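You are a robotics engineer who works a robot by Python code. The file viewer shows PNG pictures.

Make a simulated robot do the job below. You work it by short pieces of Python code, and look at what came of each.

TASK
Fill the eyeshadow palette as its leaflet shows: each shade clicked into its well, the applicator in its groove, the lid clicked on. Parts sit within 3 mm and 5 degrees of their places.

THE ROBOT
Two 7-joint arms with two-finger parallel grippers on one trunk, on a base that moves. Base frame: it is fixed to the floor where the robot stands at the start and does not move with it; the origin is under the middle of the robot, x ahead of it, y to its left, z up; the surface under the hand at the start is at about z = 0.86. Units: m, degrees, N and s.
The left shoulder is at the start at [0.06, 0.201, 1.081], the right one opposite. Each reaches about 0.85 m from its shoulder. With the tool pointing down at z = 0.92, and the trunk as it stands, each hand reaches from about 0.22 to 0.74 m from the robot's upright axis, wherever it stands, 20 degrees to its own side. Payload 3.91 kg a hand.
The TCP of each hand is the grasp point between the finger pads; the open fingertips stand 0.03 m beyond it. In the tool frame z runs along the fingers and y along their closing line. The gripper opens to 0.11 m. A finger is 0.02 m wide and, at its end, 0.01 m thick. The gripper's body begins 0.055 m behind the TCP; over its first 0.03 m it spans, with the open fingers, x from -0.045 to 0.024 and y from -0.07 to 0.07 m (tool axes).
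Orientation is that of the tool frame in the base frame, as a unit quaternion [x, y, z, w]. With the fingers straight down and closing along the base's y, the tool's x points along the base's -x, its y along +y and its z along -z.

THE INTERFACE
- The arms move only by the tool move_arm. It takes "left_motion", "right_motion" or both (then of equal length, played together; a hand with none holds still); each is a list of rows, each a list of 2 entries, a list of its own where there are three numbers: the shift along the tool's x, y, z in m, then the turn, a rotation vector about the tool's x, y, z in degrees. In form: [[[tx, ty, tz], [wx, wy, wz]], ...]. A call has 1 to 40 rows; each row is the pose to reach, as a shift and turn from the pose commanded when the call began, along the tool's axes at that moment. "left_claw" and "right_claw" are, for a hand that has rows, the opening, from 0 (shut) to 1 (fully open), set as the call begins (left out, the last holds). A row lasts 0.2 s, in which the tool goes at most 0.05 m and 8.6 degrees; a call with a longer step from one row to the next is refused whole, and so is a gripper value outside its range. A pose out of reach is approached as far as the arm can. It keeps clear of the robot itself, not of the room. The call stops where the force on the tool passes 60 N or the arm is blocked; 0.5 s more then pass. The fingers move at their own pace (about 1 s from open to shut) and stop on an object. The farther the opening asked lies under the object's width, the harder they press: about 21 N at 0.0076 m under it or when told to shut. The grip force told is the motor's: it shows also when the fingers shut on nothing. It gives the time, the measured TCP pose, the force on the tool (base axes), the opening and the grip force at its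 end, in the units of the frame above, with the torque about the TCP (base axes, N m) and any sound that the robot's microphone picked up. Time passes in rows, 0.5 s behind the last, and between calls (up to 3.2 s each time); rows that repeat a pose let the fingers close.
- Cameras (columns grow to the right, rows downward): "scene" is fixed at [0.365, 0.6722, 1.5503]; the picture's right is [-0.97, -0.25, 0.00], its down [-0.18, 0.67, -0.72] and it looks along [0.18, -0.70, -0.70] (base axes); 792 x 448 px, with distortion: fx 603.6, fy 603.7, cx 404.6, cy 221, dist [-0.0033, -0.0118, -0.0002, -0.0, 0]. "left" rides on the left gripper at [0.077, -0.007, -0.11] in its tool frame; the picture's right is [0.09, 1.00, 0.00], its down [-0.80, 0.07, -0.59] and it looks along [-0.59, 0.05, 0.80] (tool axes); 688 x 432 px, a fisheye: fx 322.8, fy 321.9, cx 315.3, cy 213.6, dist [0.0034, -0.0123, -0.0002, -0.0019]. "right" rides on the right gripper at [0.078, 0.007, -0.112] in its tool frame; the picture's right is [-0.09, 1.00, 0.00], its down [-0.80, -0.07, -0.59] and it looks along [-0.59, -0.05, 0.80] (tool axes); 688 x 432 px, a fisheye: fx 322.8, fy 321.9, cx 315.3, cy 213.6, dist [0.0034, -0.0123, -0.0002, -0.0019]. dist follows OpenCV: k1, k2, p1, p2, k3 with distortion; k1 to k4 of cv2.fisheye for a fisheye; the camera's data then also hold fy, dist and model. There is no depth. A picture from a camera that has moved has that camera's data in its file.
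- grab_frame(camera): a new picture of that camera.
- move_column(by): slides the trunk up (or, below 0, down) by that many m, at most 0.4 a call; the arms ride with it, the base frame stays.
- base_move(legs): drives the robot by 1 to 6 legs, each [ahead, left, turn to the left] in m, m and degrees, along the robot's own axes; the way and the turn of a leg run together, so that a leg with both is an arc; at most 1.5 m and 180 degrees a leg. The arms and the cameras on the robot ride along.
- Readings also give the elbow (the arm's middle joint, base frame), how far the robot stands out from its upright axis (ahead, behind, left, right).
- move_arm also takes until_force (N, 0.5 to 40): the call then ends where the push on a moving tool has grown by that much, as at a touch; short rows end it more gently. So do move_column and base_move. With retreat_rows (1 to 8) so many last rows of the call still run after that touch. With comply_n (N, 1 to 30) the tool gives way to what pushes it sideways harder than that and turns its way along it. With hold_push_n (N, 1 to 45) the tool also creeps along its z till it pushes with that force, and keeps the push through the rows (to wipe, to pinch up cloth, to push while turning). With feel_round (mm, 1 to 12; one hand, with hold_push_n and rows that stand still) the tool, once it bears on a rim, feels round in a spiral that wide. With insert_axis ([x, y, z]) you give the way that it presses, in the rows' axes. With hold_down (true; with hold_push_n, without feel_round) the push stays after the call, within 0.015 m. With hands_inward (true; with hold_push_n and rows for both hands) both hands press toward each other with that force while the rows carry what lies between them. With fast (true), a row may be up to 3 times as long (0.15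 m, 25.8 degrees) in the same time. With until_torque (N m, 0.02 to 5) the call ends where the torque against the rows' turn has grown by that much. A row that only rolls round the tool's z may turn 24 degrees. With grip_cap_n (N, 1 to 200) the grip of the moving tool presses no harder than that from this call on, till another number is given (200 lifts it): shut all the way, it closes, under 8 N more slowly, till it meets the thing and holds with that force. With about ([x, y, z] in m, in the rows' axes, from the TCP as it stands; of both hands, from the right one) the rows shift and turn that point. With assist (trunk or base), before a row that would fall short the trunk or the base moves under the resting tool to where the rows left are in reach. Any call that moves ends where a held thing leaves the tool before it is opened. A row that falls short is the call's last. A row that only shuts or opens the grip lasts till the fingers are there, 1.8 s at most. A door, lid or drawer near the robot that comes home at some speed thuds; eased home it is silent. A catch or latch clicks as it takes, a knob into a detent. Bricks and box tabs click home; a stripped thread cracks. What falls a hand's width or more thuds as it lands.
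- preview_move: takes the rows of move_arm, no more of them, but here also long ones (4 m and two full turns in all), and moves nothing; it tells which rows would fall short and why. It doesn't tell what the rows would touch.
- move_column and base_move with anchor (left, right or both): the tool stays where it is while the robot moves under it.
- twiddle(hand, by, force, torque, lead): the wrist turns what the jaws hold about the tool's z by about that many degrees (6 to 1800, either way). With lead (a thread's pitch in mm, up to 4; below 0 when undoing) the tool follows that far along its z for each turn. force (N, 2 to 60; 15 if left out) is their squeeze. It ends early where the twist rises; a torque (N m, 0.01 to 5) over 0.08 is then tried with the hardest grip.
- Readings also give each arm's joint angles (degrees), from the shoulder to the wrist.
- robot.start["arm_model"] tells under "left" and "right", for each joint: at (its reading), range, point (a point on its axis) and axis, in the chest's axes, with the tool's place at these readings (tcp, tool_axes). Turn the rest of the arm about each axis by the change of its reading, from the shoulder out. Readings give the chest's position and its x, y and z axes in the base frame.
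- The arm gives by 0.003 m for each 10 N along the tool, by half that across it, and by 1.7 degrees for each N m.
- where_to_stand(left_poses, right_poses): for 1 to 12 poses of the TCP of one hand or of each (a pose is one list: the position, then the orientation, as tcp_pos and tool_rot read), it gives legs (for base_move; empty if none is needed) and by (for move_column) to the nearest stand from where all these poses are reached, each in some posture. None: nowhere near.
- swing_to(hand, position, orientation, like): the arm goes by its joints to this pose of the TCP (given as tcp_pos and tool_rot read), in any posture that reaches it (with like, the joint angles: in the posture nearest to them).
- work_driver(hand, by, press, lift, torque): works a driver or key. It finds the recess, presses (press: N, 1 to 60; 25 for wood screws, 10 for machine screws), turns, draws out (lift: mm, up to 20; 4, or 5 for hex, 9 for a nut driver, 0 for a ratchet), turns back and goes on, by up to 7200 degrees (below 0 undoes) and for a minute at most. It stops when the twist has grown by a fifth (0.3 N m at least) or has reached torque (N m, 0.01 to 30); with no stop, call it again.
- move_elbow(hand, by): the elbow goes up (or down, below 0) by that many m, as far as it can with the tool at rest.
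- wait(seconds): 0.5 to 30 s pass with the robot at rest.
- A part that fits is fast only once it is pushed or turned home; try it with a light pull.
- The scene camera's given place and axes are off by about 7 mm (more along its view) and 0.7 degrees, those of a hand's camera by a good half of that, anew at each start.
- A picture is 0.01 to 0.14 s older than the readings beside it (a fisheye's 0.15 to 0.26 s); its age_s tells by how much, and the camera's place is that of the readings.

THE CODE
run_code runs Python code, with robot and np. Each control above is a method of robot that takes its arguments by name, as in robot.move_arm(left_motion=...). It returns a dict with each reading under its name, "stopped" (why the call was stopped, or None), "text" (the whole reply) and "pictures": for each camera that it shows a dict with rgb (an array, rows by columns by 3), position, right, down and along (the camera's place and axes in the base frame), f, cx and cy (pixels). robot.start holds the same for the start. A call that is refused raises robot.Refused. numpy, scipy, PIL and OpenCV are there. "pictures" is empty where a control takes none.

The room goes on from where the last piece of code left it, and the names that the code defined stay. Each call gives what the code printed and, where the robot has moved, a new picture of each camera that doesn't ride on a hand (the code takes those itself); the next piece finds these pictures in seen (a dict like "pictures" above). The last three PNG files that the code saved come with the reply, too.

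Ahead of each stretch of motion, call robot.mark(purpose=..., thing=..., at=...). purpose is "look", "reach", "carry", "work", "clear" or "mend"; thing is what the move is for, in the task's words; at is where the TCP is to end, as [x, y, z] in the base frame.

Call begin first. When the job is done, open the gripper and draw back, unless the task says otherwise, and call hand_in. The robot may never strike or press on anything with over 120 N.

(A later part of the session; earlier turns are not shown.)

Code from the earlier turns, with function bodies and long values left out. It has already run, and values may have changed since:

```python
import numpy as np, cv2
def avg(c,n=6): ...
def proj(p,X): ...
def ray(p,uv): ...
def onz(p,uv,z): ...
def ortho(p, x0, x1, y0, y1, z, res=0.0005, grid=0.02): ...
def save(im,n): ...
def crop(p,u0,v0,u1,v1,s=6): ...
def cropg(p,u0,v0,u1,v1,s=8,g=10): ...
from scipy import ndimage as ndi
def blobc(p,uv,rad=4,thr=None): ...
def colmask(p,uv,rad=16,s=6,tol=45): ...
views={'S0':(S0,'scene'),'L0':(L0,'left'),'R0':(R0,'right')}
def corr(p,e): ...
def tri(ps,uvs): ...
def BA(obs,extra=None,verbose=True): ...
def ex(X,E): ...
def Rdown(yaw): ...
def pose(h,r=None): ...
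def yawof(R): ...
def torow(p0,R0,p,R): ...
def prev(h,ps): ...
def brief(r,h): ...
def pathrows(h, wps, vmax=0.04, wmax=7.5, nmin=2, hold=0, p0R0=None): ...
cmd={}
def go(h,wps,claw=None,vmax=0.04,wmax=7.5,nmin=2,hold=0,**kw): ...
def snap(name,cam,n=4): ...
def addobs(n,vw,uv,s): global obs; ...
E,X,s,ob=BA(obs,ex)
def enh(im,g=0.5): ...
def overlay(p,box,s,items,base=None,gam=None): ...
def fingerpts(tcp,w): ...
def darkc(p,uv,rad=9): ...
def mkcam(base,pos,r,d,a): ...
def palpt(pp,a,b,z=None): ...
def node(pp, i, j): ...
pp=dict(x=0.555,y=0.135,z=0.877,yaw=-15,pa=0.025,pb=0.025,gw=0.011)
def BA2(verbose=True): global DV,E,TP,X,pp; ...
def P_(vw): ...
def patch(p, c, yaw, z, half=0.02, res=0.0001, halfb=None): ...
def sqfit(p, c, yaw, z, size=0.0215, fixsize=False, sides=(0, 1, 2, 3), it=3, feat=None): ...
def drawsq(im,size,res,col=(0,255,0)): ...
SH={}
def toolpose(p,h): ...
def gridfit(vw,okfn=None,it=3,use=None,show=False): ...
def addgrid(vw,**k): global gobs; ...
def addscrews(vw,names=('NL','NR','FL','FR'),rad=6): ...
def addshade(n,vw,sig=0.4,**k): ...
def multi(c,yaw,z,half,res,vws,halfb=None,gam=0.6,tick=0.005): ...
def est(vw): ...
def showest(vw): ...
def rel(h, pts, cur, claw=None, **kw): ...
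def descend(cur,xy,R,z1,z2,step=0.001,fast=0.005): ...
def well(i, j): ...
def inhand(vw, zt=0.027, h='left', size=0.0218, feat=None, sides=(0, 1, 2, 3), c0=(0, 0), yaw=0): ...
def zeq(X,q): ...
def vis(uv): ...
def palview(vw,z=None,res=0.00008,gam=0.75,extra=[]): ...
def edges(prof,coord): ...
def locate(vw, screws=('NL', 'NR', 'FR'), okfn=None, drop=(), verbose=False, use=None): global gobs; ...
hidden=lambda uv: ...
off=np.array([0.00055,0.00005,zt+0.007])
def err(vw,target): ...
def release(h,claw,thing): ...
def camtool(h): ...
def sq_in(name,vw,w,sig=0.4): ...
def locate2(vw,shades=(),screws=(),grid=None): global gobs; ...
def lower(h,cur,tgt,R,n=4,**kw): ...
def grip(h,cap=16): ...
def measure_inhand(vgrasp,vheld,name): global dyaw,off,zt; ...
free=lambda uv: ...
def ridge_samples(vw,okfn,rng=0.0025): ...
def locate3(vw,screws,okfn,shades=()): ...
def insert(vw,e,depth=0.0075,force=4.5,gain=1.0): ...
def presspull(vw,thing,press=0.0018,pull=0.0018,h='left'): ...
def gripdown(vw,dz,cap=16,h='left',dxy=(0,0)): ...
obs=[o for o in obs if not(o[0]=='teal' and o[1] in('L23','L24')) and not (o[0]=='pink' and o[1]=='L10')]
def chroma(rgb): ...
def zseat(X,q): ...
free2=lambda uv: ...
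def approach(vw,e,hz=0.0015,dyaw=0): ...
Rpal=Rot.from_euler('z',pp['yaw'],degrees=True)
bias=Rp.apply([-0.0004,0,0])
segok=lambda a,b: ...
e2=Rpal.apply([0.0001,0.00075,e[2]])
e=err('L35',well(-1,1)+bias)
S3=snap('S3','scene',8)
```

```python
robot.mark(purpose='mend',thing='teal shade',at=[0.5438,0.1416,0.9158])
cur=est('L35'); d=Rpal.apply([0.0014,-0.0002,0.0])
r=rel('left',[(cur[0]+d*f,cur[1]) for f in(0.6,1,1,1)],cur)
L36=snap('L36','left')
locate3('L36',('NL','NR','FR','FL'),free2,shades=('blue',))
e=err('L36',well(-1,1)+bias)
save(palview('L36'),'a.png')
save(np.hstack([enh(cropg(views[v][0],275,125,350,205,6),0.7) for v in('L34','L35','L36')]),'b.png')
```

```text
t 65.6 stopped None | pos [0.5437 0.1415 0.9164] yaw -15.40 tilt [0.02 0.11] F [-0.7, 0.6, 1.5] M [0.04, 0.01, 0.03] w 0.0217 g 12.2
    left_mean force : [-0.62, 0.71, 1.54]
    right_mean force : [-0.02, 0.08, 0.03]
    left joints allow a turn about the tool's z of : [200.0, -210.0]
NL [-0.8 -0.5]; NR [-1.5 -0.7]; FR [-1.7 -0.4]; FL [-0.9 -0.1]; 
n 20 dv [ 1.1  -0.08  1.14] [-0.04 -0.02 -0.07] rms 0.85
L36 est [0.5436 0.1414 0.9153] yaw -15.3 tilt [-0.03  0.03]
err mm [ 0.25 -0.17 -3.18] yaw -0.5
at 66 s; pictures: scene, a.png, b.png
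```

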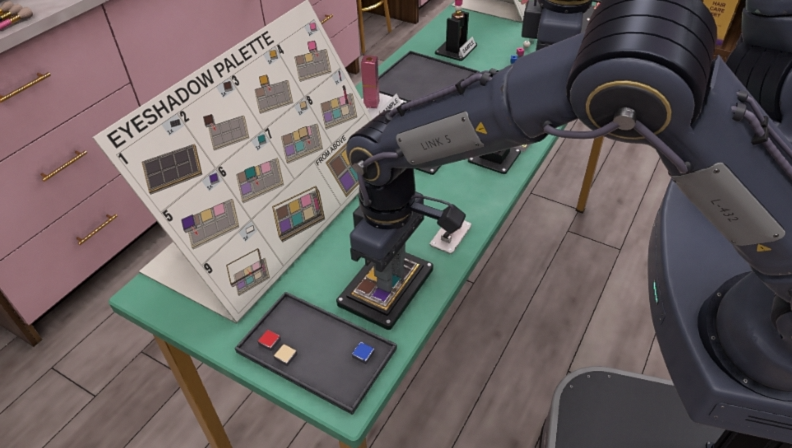

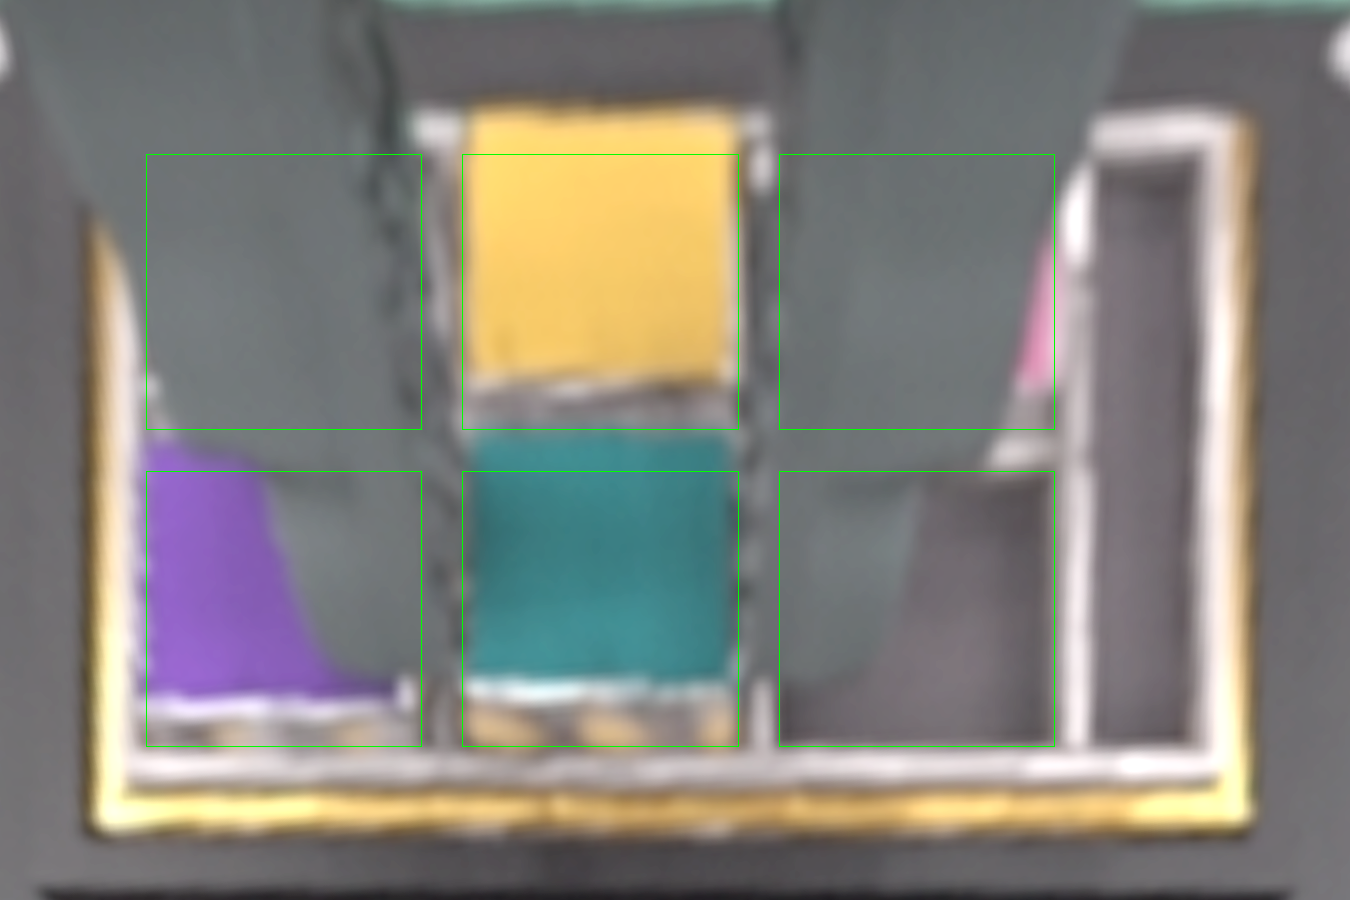

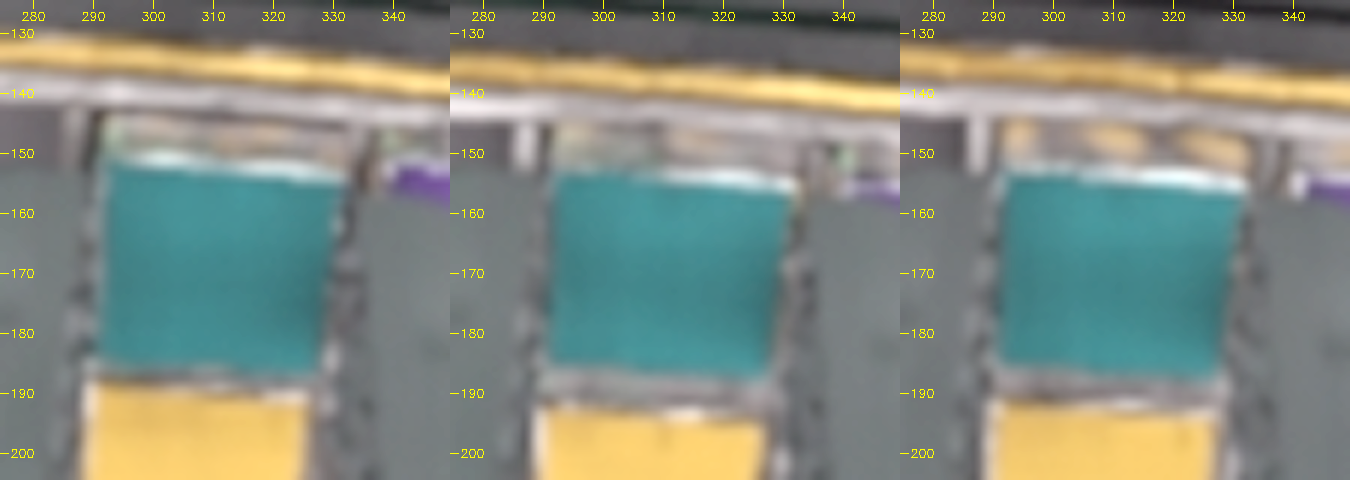

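```python
robot.mark(purpose='clear',thing='teal shade',at=[0.5425,0.1418,0.922])
cur=est('L36')
pts=[(cur[0]+[0,0,0.0008],cur[1])]*4+[(cur[0]+Rpal.apply([-0.0006,0,0.004]),cur[1]),(cur[0]+Rpal.apply([-0.0014,0,0.007]),cur[1])]
r=rel('left',pts,cur,claw=0.24)
L37=snap('L37','left')
locate3('L37',('NL','NR','FR'),free2,shades=('blue',))
save(palview('L37'),'a.png')
```

```text
t 67.5 stopped None | pos [0.5411 0.1414 0.9216] yaw -15.29 tilt [0.37 0.18] F [0.5, 0.8, 0.2] M [0.01, 0.0, -0.01] w 0.0262 g 0.0
    left joints allow a turn about the tool's z of : [200.0, -210.0]
NL [ 1.2 -0.8]; NR [-1. -1.]; FR [-0.8 -0.3]; 
n 21 dv [ 0.47 -0.24  2.18] [-0.04 -0.07 -0.06] rms 0.87
L37 est [0.5422 0.142  0.9201] yaw -15.25 tilt [0.36 0.17]
at 68 s; pictures: scene, a.png
```

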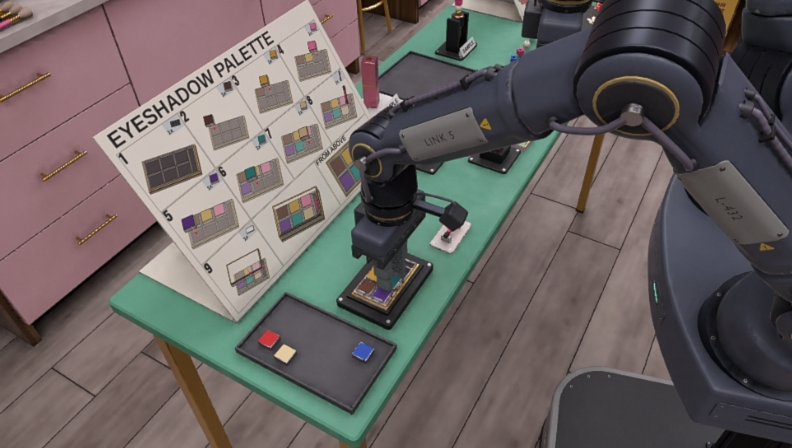

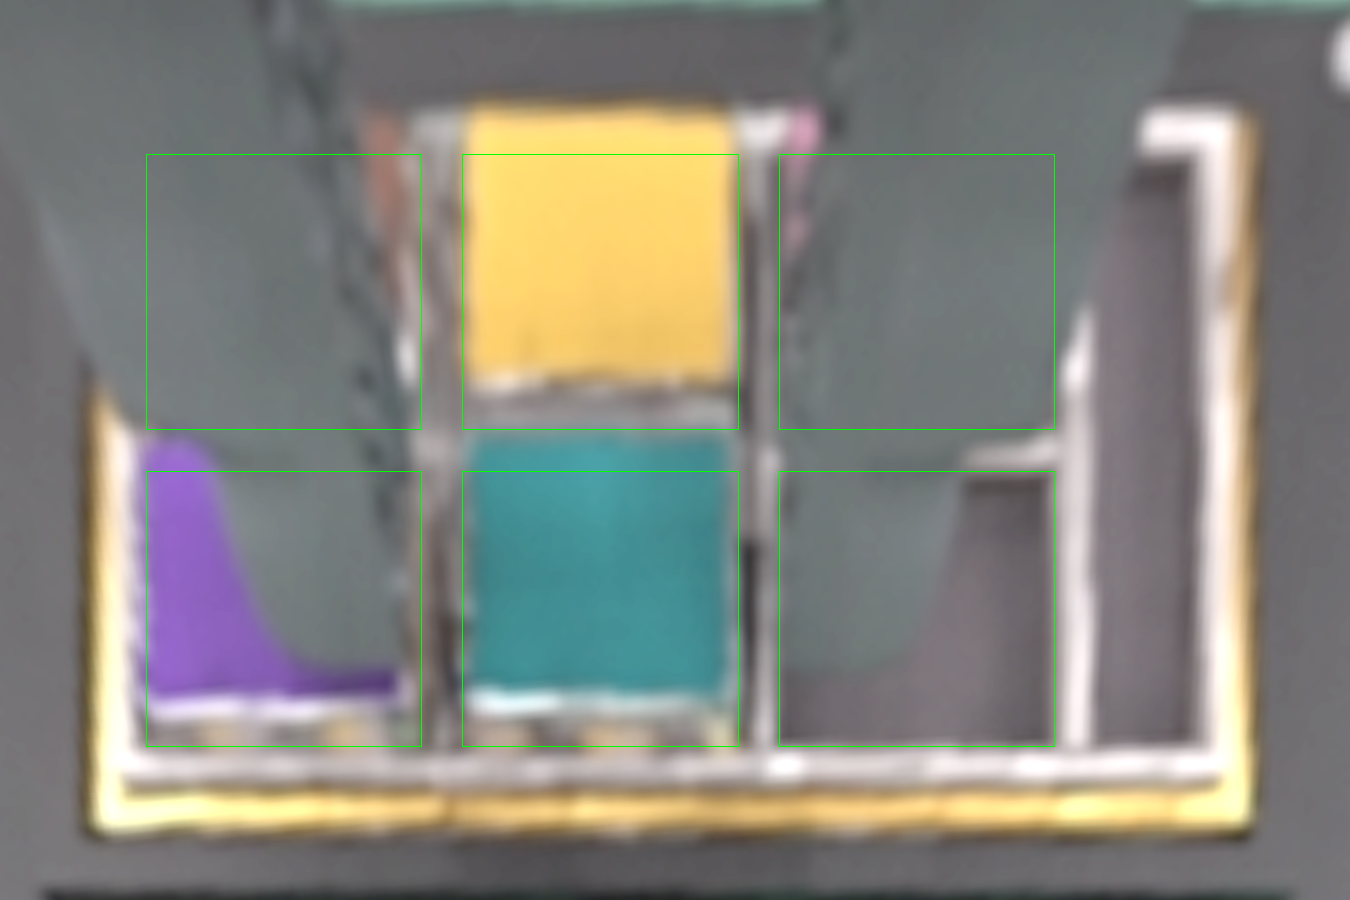

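```python
def pressdown(vw,wl,thing,force=7):
    cur=est(vw); robot.mark(purpose='work',thing=thing,at=[round(wl[0],4),round(wl[1],4),0.9155])
    xy=wl[:2]; z0=cur[0][2]
    pts=[(np.r_[xy,z],cur[1]) for z in np.r_[z0,z0-0.0003,z0-0.0006,z0-0.001,np.arange(z0-0.002,0.908,-0.0012)]]
    return rel('left',pts,cur,claw=0.01,until_force=force)
r=pressdown('L37',well(-1,1),'teal shade')
L38=snap('L38','left')
locate3('L38',('NL','NR','FR','FL'),free2,shades=('blue',))
save(palview('L38'),'a.png')
```

```text
t 71.8 stopped stopped in row 13 (left hand): the force on the tool changed by as much as was asked; the commanded pose now lies on the row's line, as far along as the tool got | pos [0.5416 0.1399 0.9156] yaw -15.40 tilt [0.02 0.11] F [-0.7, 0.0, 0.1] M [-0.01, 0.0, -0.02] w 0.0 g 16.4
    left joints allow a turn about the tool's z of : [200.0, -210.0]
    heard : snap
    stopped in row 13 (left hand) : the force on the tool changed by as much as was asked; the commanded pose now lies on the row's line, as far along as the tool got
NL [ 2.4 -0.9]; NR [ 0.8 -1. ]; FR [ 1.  -0.3]; FL [ 1.9 -0.5]; 
n 16 dv [-0.88  0.11  0.99] [-0.05 -0.06  0.02] rms 0.43
L38 est [0.5415 0.1407 0.916 ] yaw -15.22 tilt [0.1  0.18]
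at 72 s; pictures: scene, a.png
```

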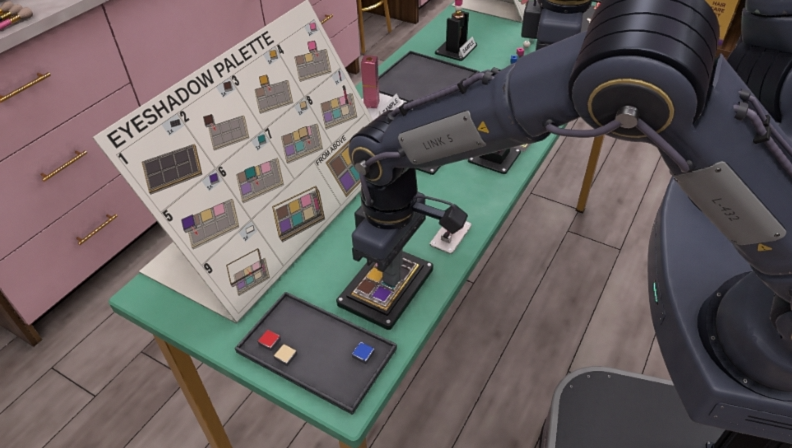

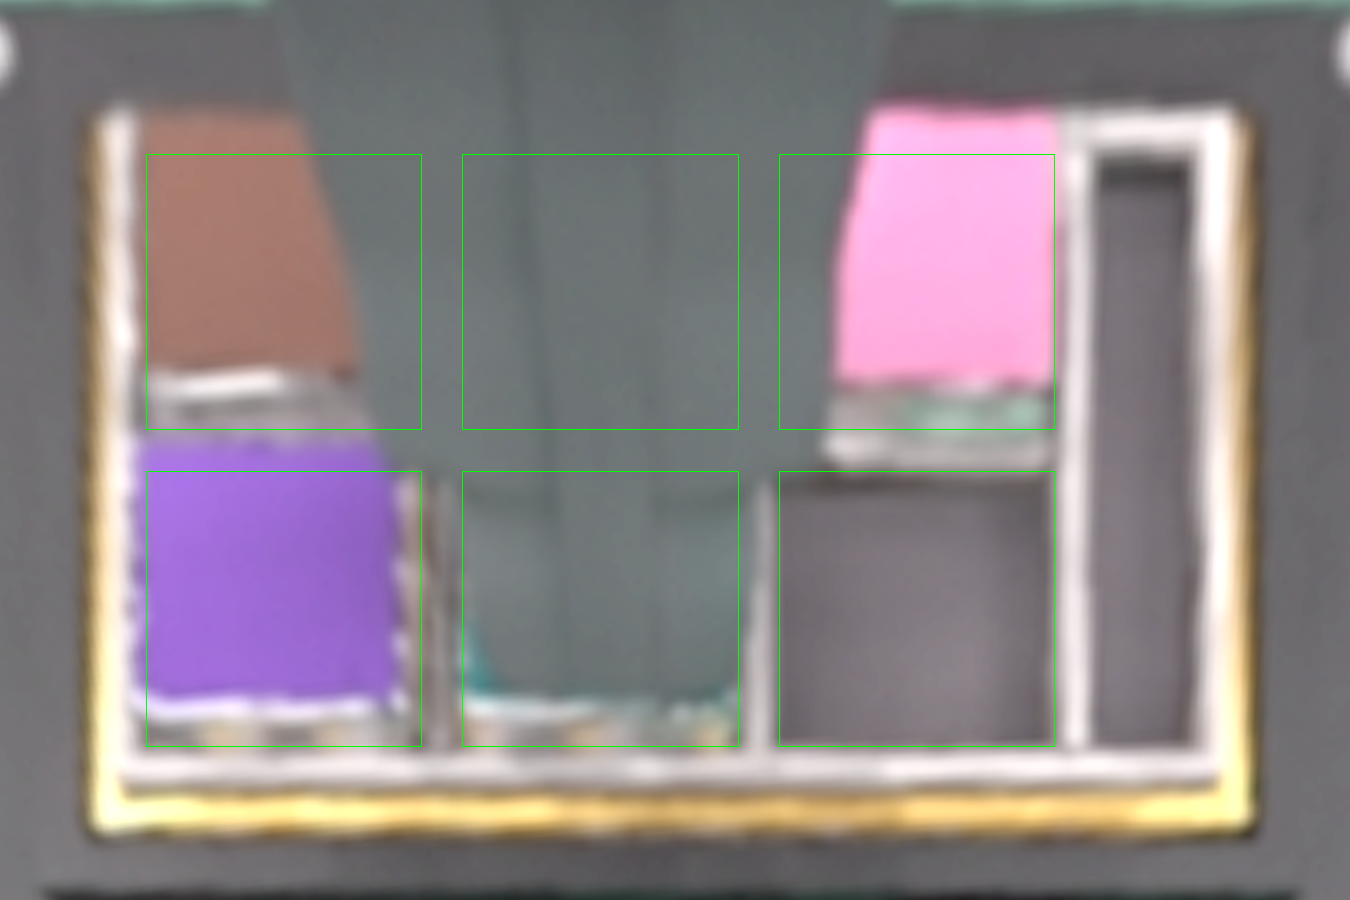

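```python
g=X['cream']; print(g,SH['cream'][1])
robot.mark(purpose='reach',thing='cream shade',at=[round(g[0],4),round(g[1],4),0.9025])
cmd['left']=est('L38'); p0=cmd['left'][0]
r=go('left',[(p0+[0.001,0.001,0.014],-15.2),((0.595,0.213,0.942),-15),((g[0]-0.002,g[1]-0.003,0.924),-15),((g[0],g[1],0.911),-15)],claw=0.265,vmax=0.03,hold=1)
L39=snap('L39','left')
locate2('L39',('cream','blue'),('FL','FR')); print(toolpose(L39,'left')[0])
save(cv2.resize(L39['rgb'],None,fx=2,fy=2,interpolation=cv2.INTER_CUBIC),'a.png')
```

```text
[0.64623943 0.28321652 0.87301928] -15.611487061354188
t 74.2 stopped None | pos [0.6455 0.2833 0.9089] yaw -15.17 tilt [ 0.2  -0.26] F [0.4, 0.9, 0.3] M [-0.04, -0.01, -0.02] w 0.029 g 0.1
    left joints allow a turn about the tool's z of : [170.0, -210.0]
FL [-0.1  0.1]; FR [0.2 0. ]; 
FL [ 0.2 -0.3]; FR [-0.2 -0.3]; 
cream [0.07 0.58] -14.5 21.7 | blue [ 2.88 -4.75] -14.0 12.9 | dv [ 0.93 -0.02 -1.02] [-0.03 -0.01 -0.  ] rms 10.1
L39 est [0.6462 0.2845 0.9095] yaw -15.28 tilt [ 0.18 -0.39]
[0.6465795  0.28354886 0.90869948]
at 74 s; pictures: scene, a.png
```

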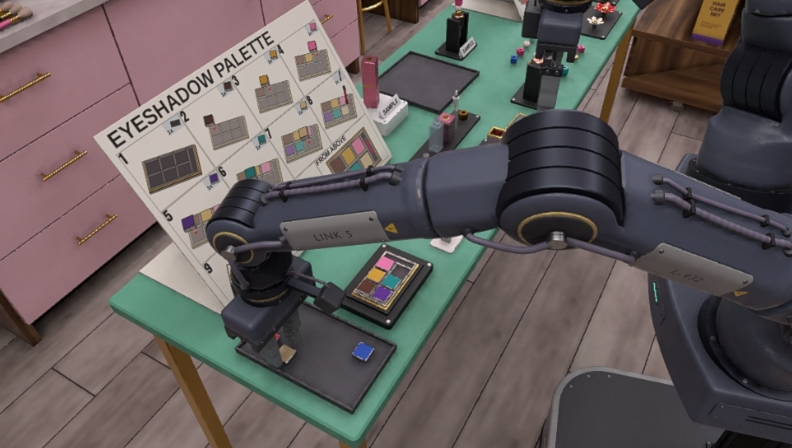

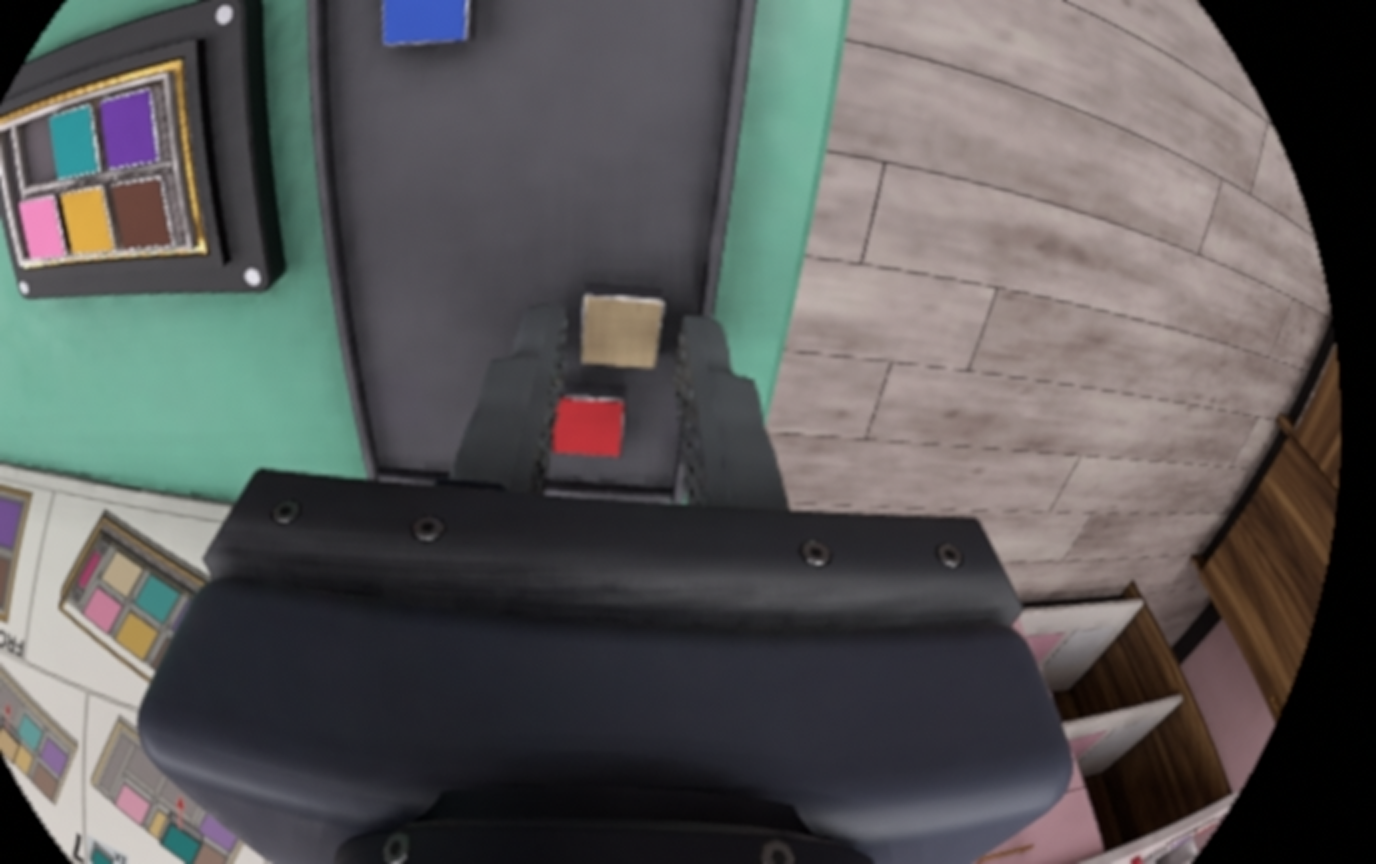

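```python
obs=[o for o in obs if not(o[0]=='blue' and o[1]=='L39')]
locate2('L39',('cream',),('FL','FR'))
cur=est('L39'); tg=np.r_[X['cream'][:2],0.9027]; Rt=Rdown(-15)
pts=[(cur[0]+(tg-cur[0])*np.array([min(1,1.6*f),min(1,1.6*f),f]),Rt) for f in(0.55,0.9,1,1)]
r=rel('left',pts,cur)
L40=snap('L40','left')
locate2('L40',('cream',),('FL',)); print(toolpose(L40,'left')[0])
save(cv2.resize(L40['rgb'],None,fx=2,fy=2,interpolation=cv2.INTER_CUBIC),'a.png')
```

```text
FL [ 0.2 -0.3]; FR [-0.2 -0.3]; 
FL [-0. -0.]; FR [ 0.1 -0. ]; 
cream [ 0.01 -0.05] -14.6 21.6 | dv [ 0.27  0.02 -0.27] [ 0.   -0.01 -0.01] rms 0.14
L39 est [0.6465 0.2838 0.9089] yaw -15.27 tilt [ 0.15 -0.39]
t 75.1 stopped None | pos [0.6469 0.2838 0.903 ] yaw -14.93 tilt [-0.1   0.13] F [0.2, -0.3, 0.5] M [-0.01, -0.03, -0.02] w 0.029 g 0.1
    left joints allow a turn about the tool's z of : [170.0, -210.0]
FL [0.5 1.6]; 
FL [ 0.1 -0. ]; 
cream [ 0.09 -0.15] -15.8 21.3 | dv [ 0.29 -0.65 -0.91] [ 0.05 -0.   -0.02] rms 0.45
L40 est [0.6473 0.2829 0.9039] yaw -14.77 tilt [-0.12  0.24]
[0.64837469 0.28239207 0.90365852]
at 75 s; pictures: scene, a.png
```

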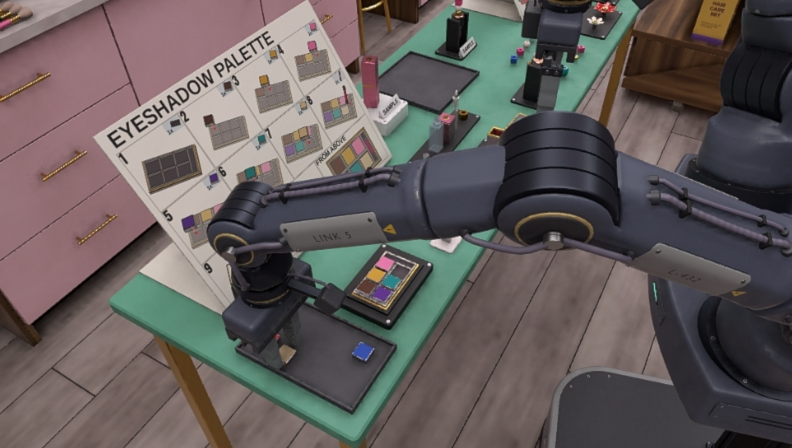

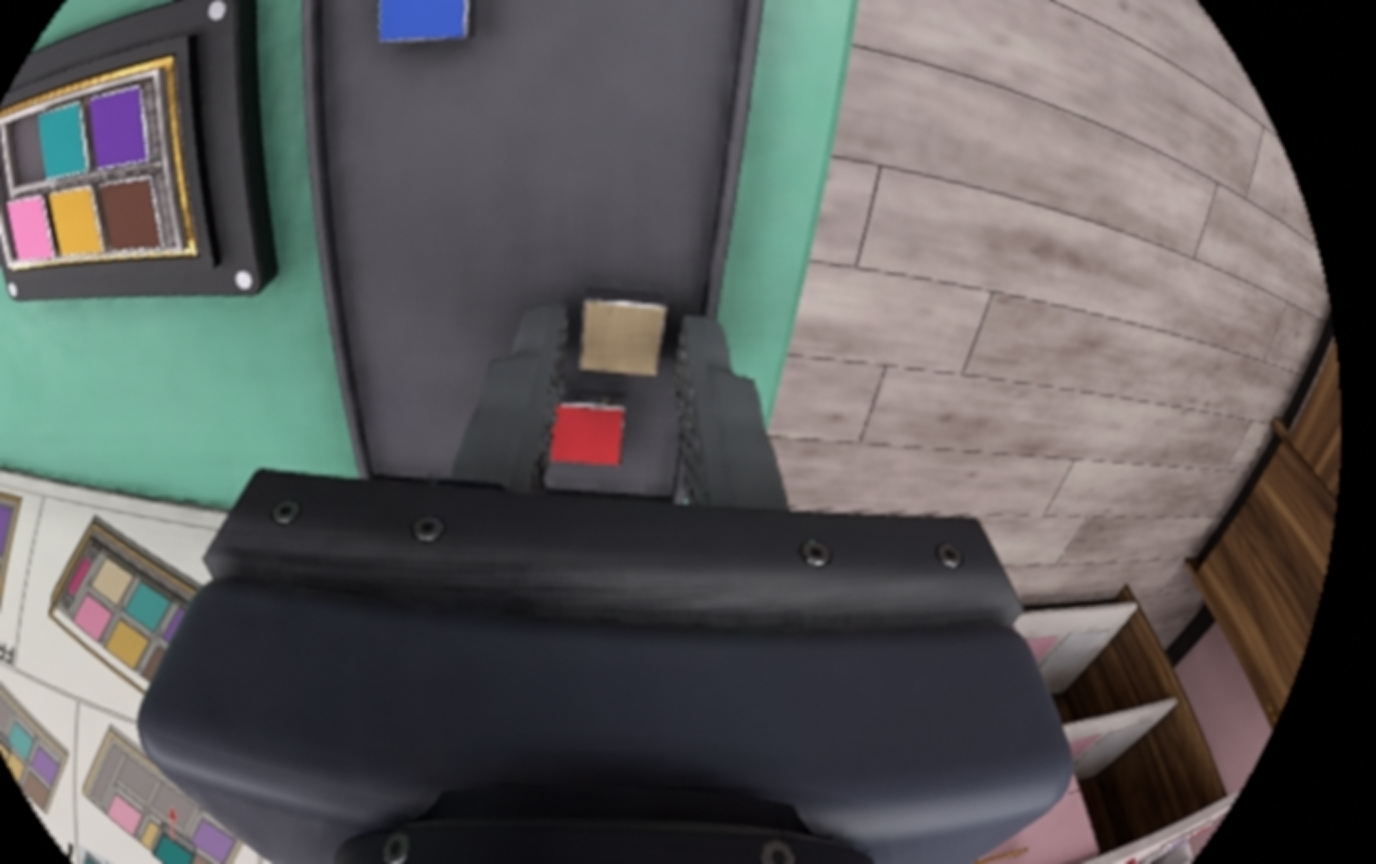

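```python
locate2('L40',('cream',),('FL','FR'))
r=gripdown('L40',0.0012,cap=16,dxy=(-0.0005,0))
L41=snap('L41','left')
locate2('L41',('cream',),('FL','FR')); print(toolpose(L41,'left')[0])
f,q=measure_inhand('L41','L41','cream')
save(enh(cropg(L41,230,100,400,250,6),0.7),'b.png')
```

```text
FL [ 0.1 -0. ]; Traceback (most recent call last):
  File "code61", line 2, in <module>
    locate2('L40',('cream',),('FL','FR'))
    ~~~~~~~^^^^^^^^^^^^^^^^^^^^^^^^^^^^^^
  File "code28", line 5, in locate2
    if screws: addscrews(vw,screws)
               ~~~~~~~~~^^^^^^^^^^^
  File "code13", line 46, in addscrews
    g=ndi.gaussian_filter(p['rgb'][v-rad:v+rad+1,u-rad:u+rad+1].astype(float).min(2),1.2); i,j=np.unravel_index(np.argmax(g),g.shape)
                                                                                                                ~~~~~~~~~^^^
ValueError: attempt to get argmax of an empty sequence
at 75 s; pictures: none, as the robot has not moved
```

```python
r=gripdown('L40',0.0012,cap=16,dxy=(-0.0005,0))
L41=snap('L41','left')
locate2('L41',('cream',),('FL',)); print(toolpose(L41,'left')[0])
f,q=measure_inhand('L41','L41','cream')
save(enh(cropg(L41,230,100,400,250,6),0.7),'b.png')
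```

```text
t 76.2 stopped None | pos [0.646  0.2833 0.9025] yaw -14.93 tilt [-0.23  0.03] F [0.2, 0.3, 0.1] M [-0.04, 0.01, 0.02] w 0.0212 g 14.1
    left_mean force : [0.08, -0.32, 0.26]
    right_mean force : [0.0, -0.3, 0.26]
    left joints allow a turn about the tool's z of : [170.0, -210.0]
FL [-0.8  1.1]; 
FL [-0.1 -0.2]; 
cream [0.3  0.05] -13.9 21.7 | dv [-0.22 -0.95  0.79] [ 0.04  0.02 -0.06] rms 0.76
L41 est [0.6462 0.283  0.9021] yaw -14.7 tilt [-0.27  0.14]
[0.64657825 0.28312976 0.90337127]
zt 0.0291 inhand [0.47 0.27] 0.9 21.77
at 76 s; pictures: scene, b.png
```

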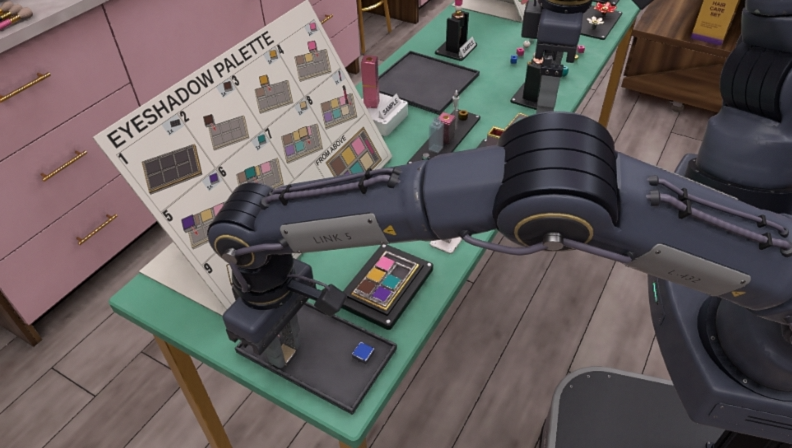

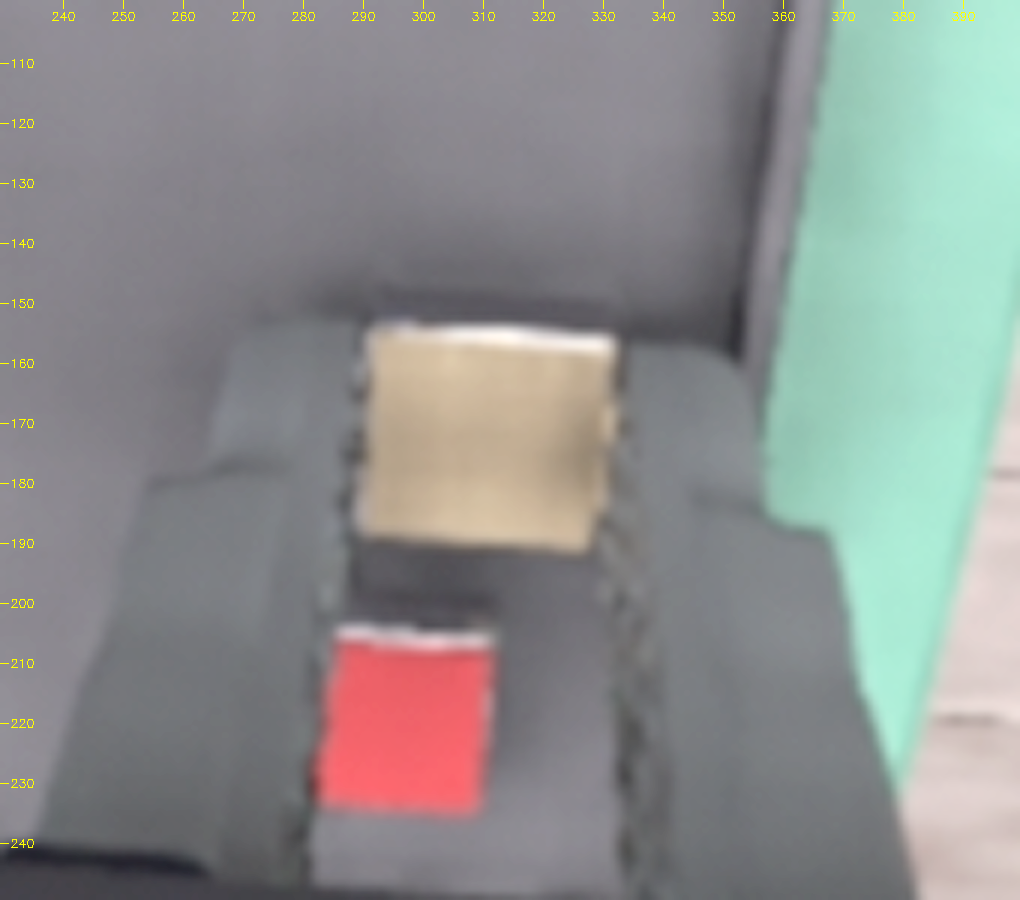

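```python
off[1]=0.0; off[2]+=0.0002; off[0]-=0.0001
w=well(-1,2); Rp=Rdown(pp['yaw']-0.5); bias=Rp.apply([-0.0004,0,0]); tg=w+bias-Rp.apply(off)+[0,0,0.006]; print(tg)
robot.mark(purpose='carry',thing='cream shade',at=[round(tg[0],4),round(tg[1],4),0.9158])
cmd['left']=est('L41'); p0=cmd['left'][0]
r=go('left',[(p0+[-0.001,-0.002,0.021],-14.8),((0.592,0.2,0.946),-15),(tg+[0.003,0.004,0.013],Rp),(tg,Rp)],vmax=0.026,hold=1)
L42=snap('L42','left')
save(cv2.resize(L42['rgb'],None,fx=2,fy=2,interpolation=cv2.INTER_CUBIC),'b.png')
locate3('L42',('NL','NR','FL'),free2,shades=('blue',))
e=err('L42',well(-1,2)+bias)
save(palview('L42'),'a.png')
```

```text
[0.53522844 0.11754043 0.9234771 ]
t 78.9 stopped None | pos [0.5332 0.1205 0.9252] yaw -15.06 tilt [0.24 0.08] F [-0.2, 1.0, 0.2] M [0.02, -0.01, 0.02] w 0.0212 g 15.0
    left joints allow a turn about the tool's z of : [200.0, -200.0]
NL [-0.2 -1.2]; NR [ 0.6 -1.4]; FL [ 0.1 -1.6]; 
n 8 dv [-0.16  0.89 -0.42] [-0.04 -0.   -0.02] rms 0.45
L42 est [0.5344 0.1191 0.9259] yaw -15.2 tilt [0.27 0.16]
err mm [-0.61  1.68  8.42] yaw -0.4
at 79 s; pictures: scene, b.png, a.png
```

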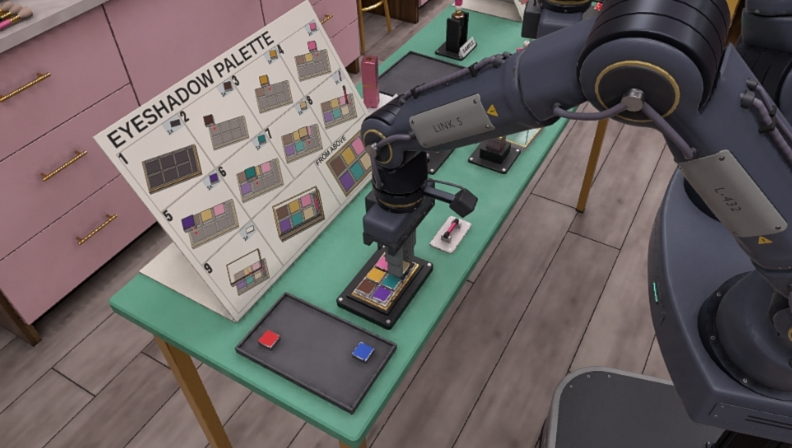

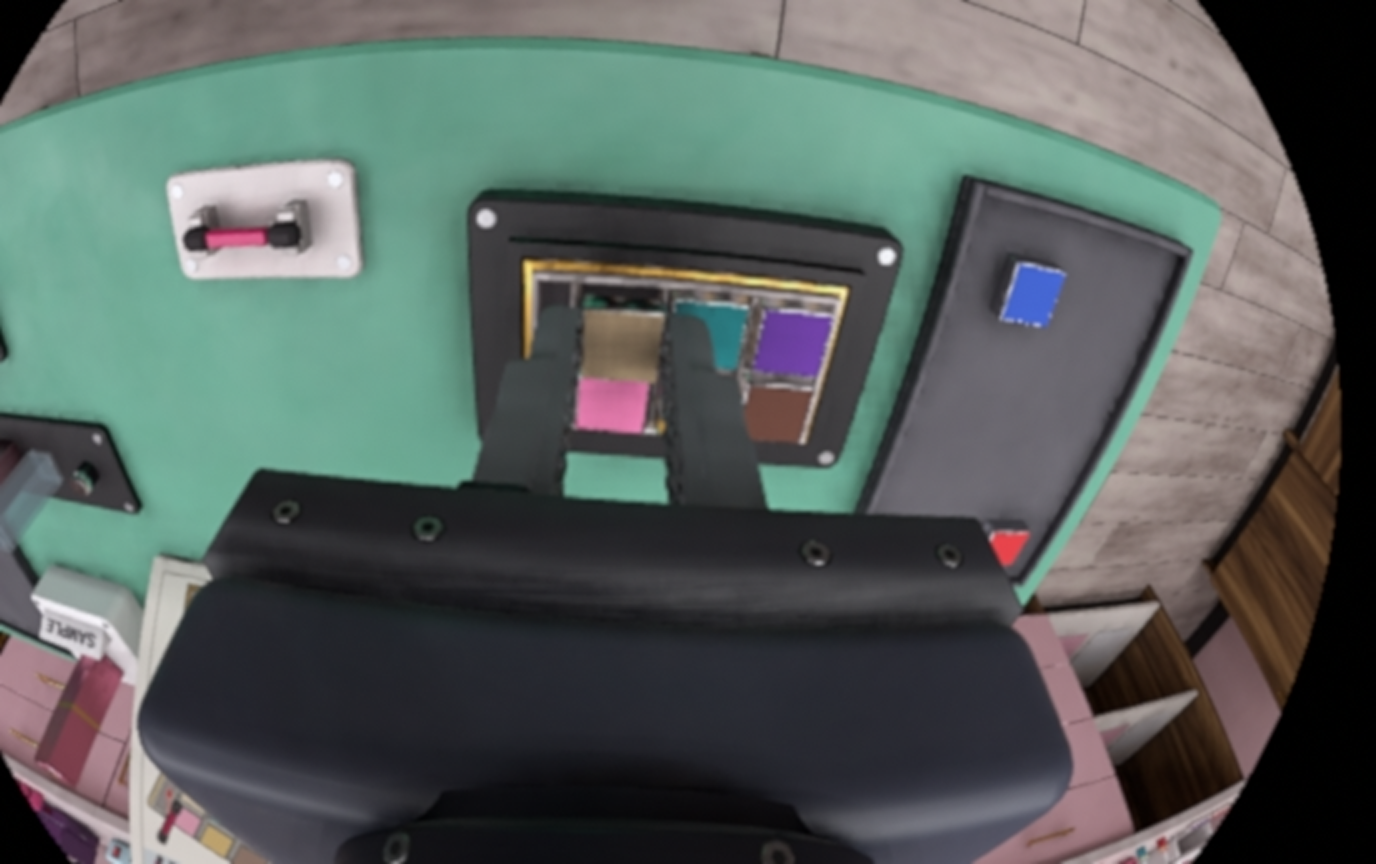

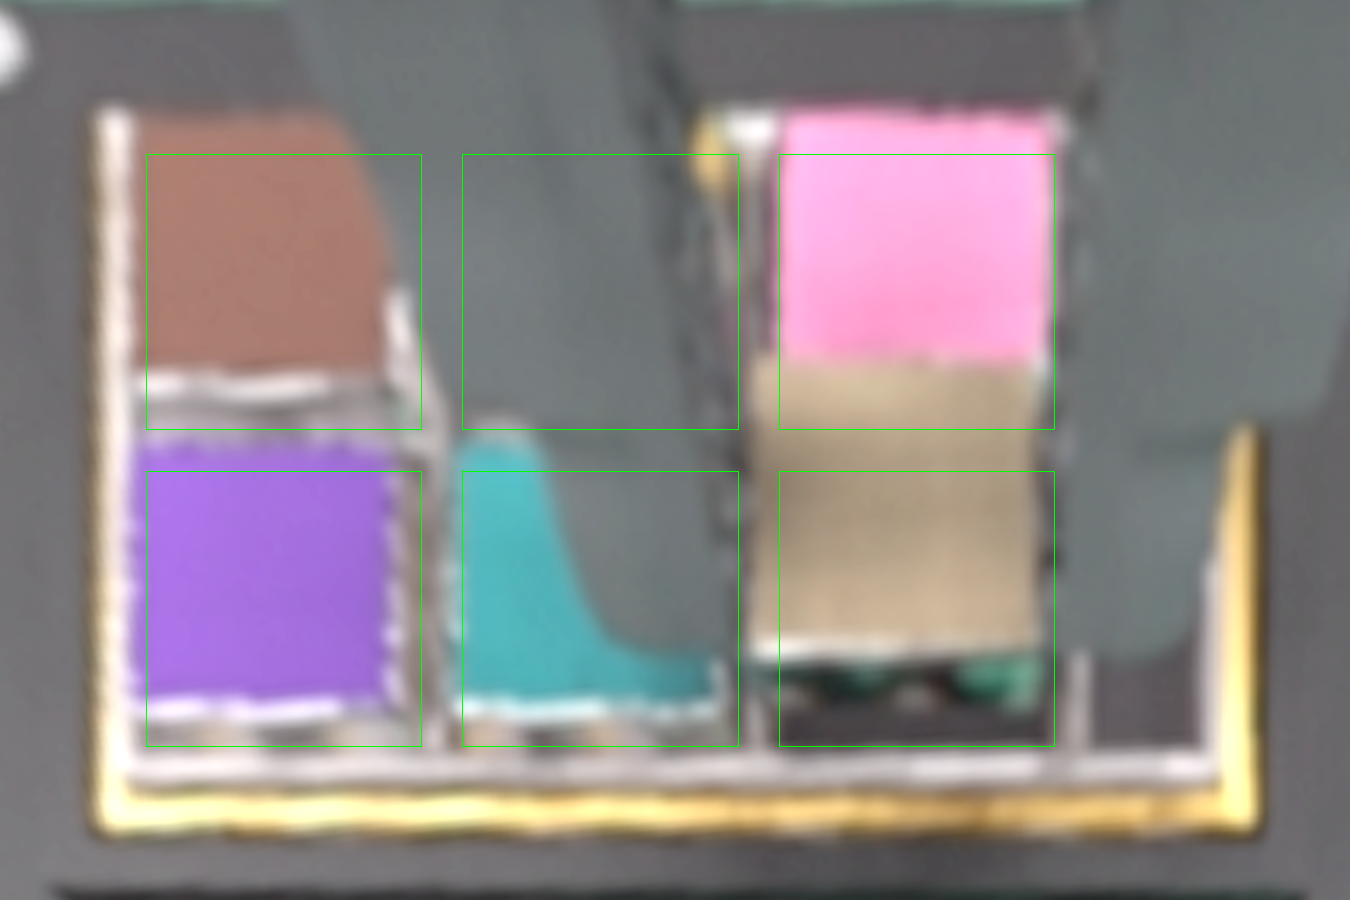

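```python
r=approach('L42',e,0.0015,-0.5)
L43=snap('L43','left')
locate3('L43',('NL','NR','FL'),free2,shades=('blue',))
e=err('L43',well(-1,2)+bias)
save(palview('L43'),'a.png')
```

```text
t 79.8 stopped None | pos [0.5349 0.1164 0.9171] yaw -15.98 tilt [0.13 0.1 ] F [0.8, 0.2, -0.6] M [-0.03, -0.03, -0.03] w 0.0212 g 14.2
    left joints allow a turn about the tool's z of : [200.0, -200.0]
NL [1.1 0.9]; NR [1.5 1. ]; FL [1.2 0.4]; 
n 3 dv [-0.67 -0.29 -0.27] [ 0.02 -0.05  0.02] rms 0.47
L43 est [0.5353 0.1169 0.9172] yaw -15.98 tilt [0.17 0.06]
err mm [ 0.2  -0.65 -0.32] yaw -1.17
at 80 s; pictures: scene, a.png
```

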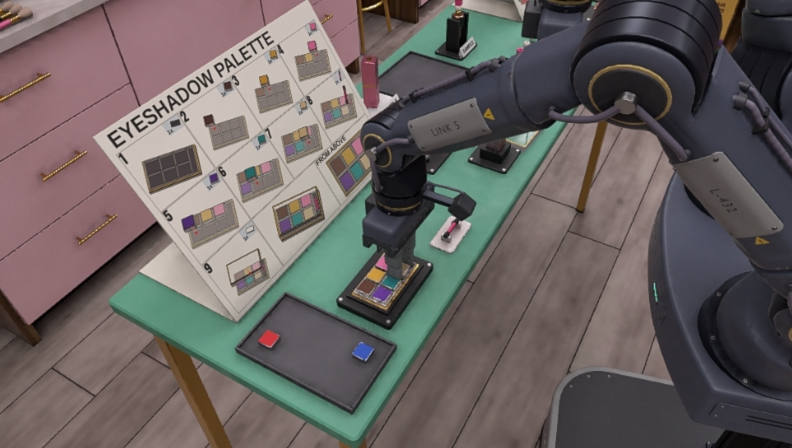

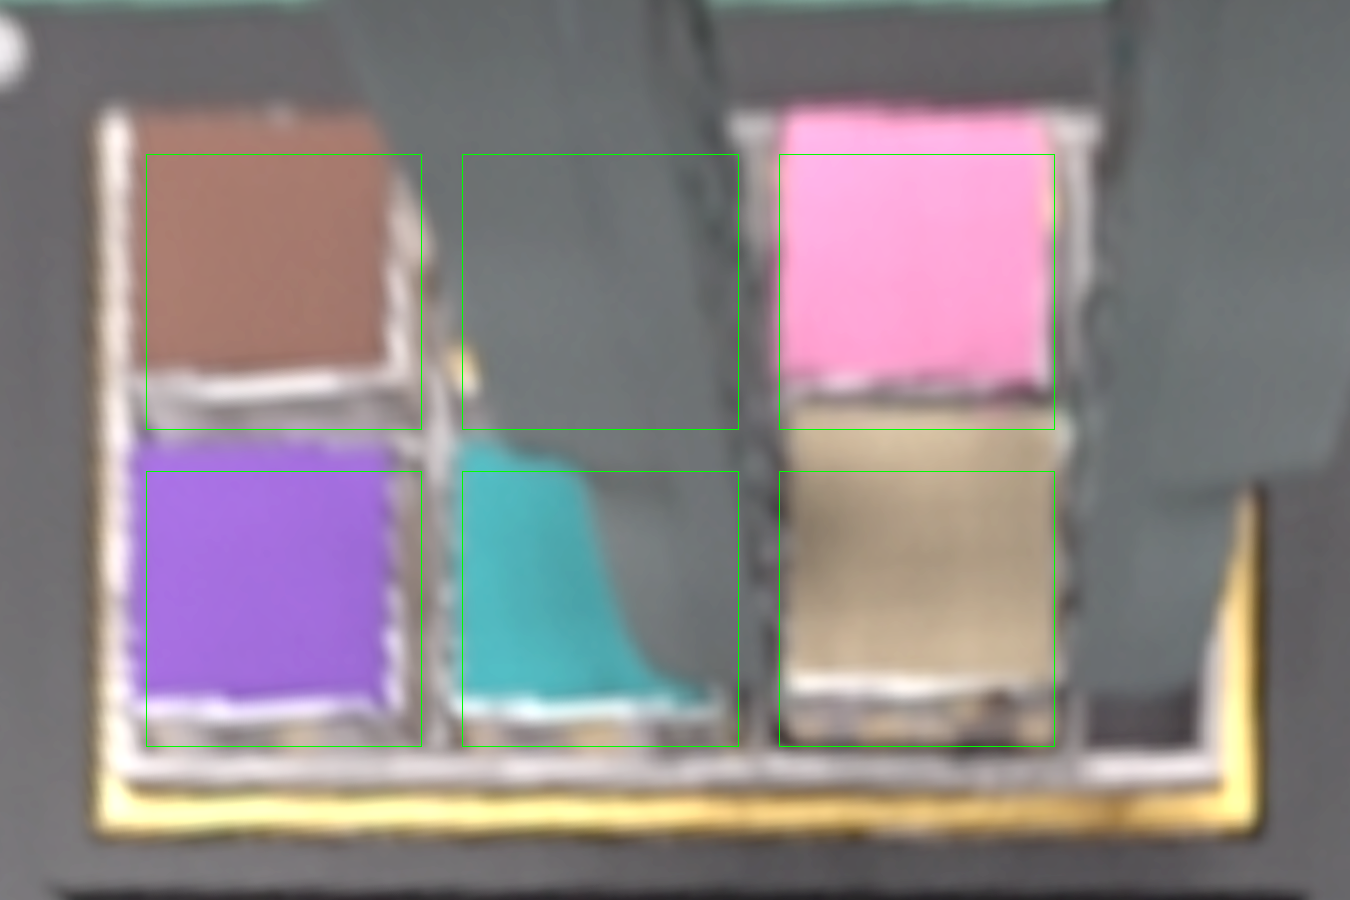

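```python
e2=Rpal.apply([0.0,-0.0007,0.0])
r=insert('L43',e2,depth=0.006,force=2.5)
L44=snap('L44','left')
locate3('L44',('NL','NR','FL'),free2,shades=('blue',))
e=err('L44',well(-1,2)+bias)
save(palview('L44'),'a.png')
save(np.hstack([enh(cropg(views[v][0],275,125,350,205,6),0.7) for v in('L42','L43','L44')]),'b.png')
```

```text
t 81.0 stopped stopped in row 4 (left hand): the force on the tool changed by as much as was asked; the commanded pose now lies on the row's line, as far along as the tool got | pos [0.535  0.1187 0.9159] yaw -15.98 tilt [0.13 0.1 ] F [-0.1, 0.7, 0.6] M [-0.01, 0.0, 0.0] w 0.0212 g 14.6
    left joints allow a turn about the tool's z of : [200.0, -200.0]
    stopped in row 4 (left hand) : the force on the tool changed by as much as was asked; the commanded pose now lies on the row's line, as far along as the tool got
NL [0.7 0. ]; NR [ 1.1 -0.2]; FL [ 0.6 -0.7]; 
n 3 dv [-0.49  0.03 -0.32] [-0.04 -0.02 -0.02] rms 0.52
L44 est [0.5356 0.1169 0.9158] yaw -15.97 tilt [0.05 0.19]
err mm [ 0.37 -0.47 -1.67] yaw -1.17
at 81 s; pictures: scene, a.png, b.png
```

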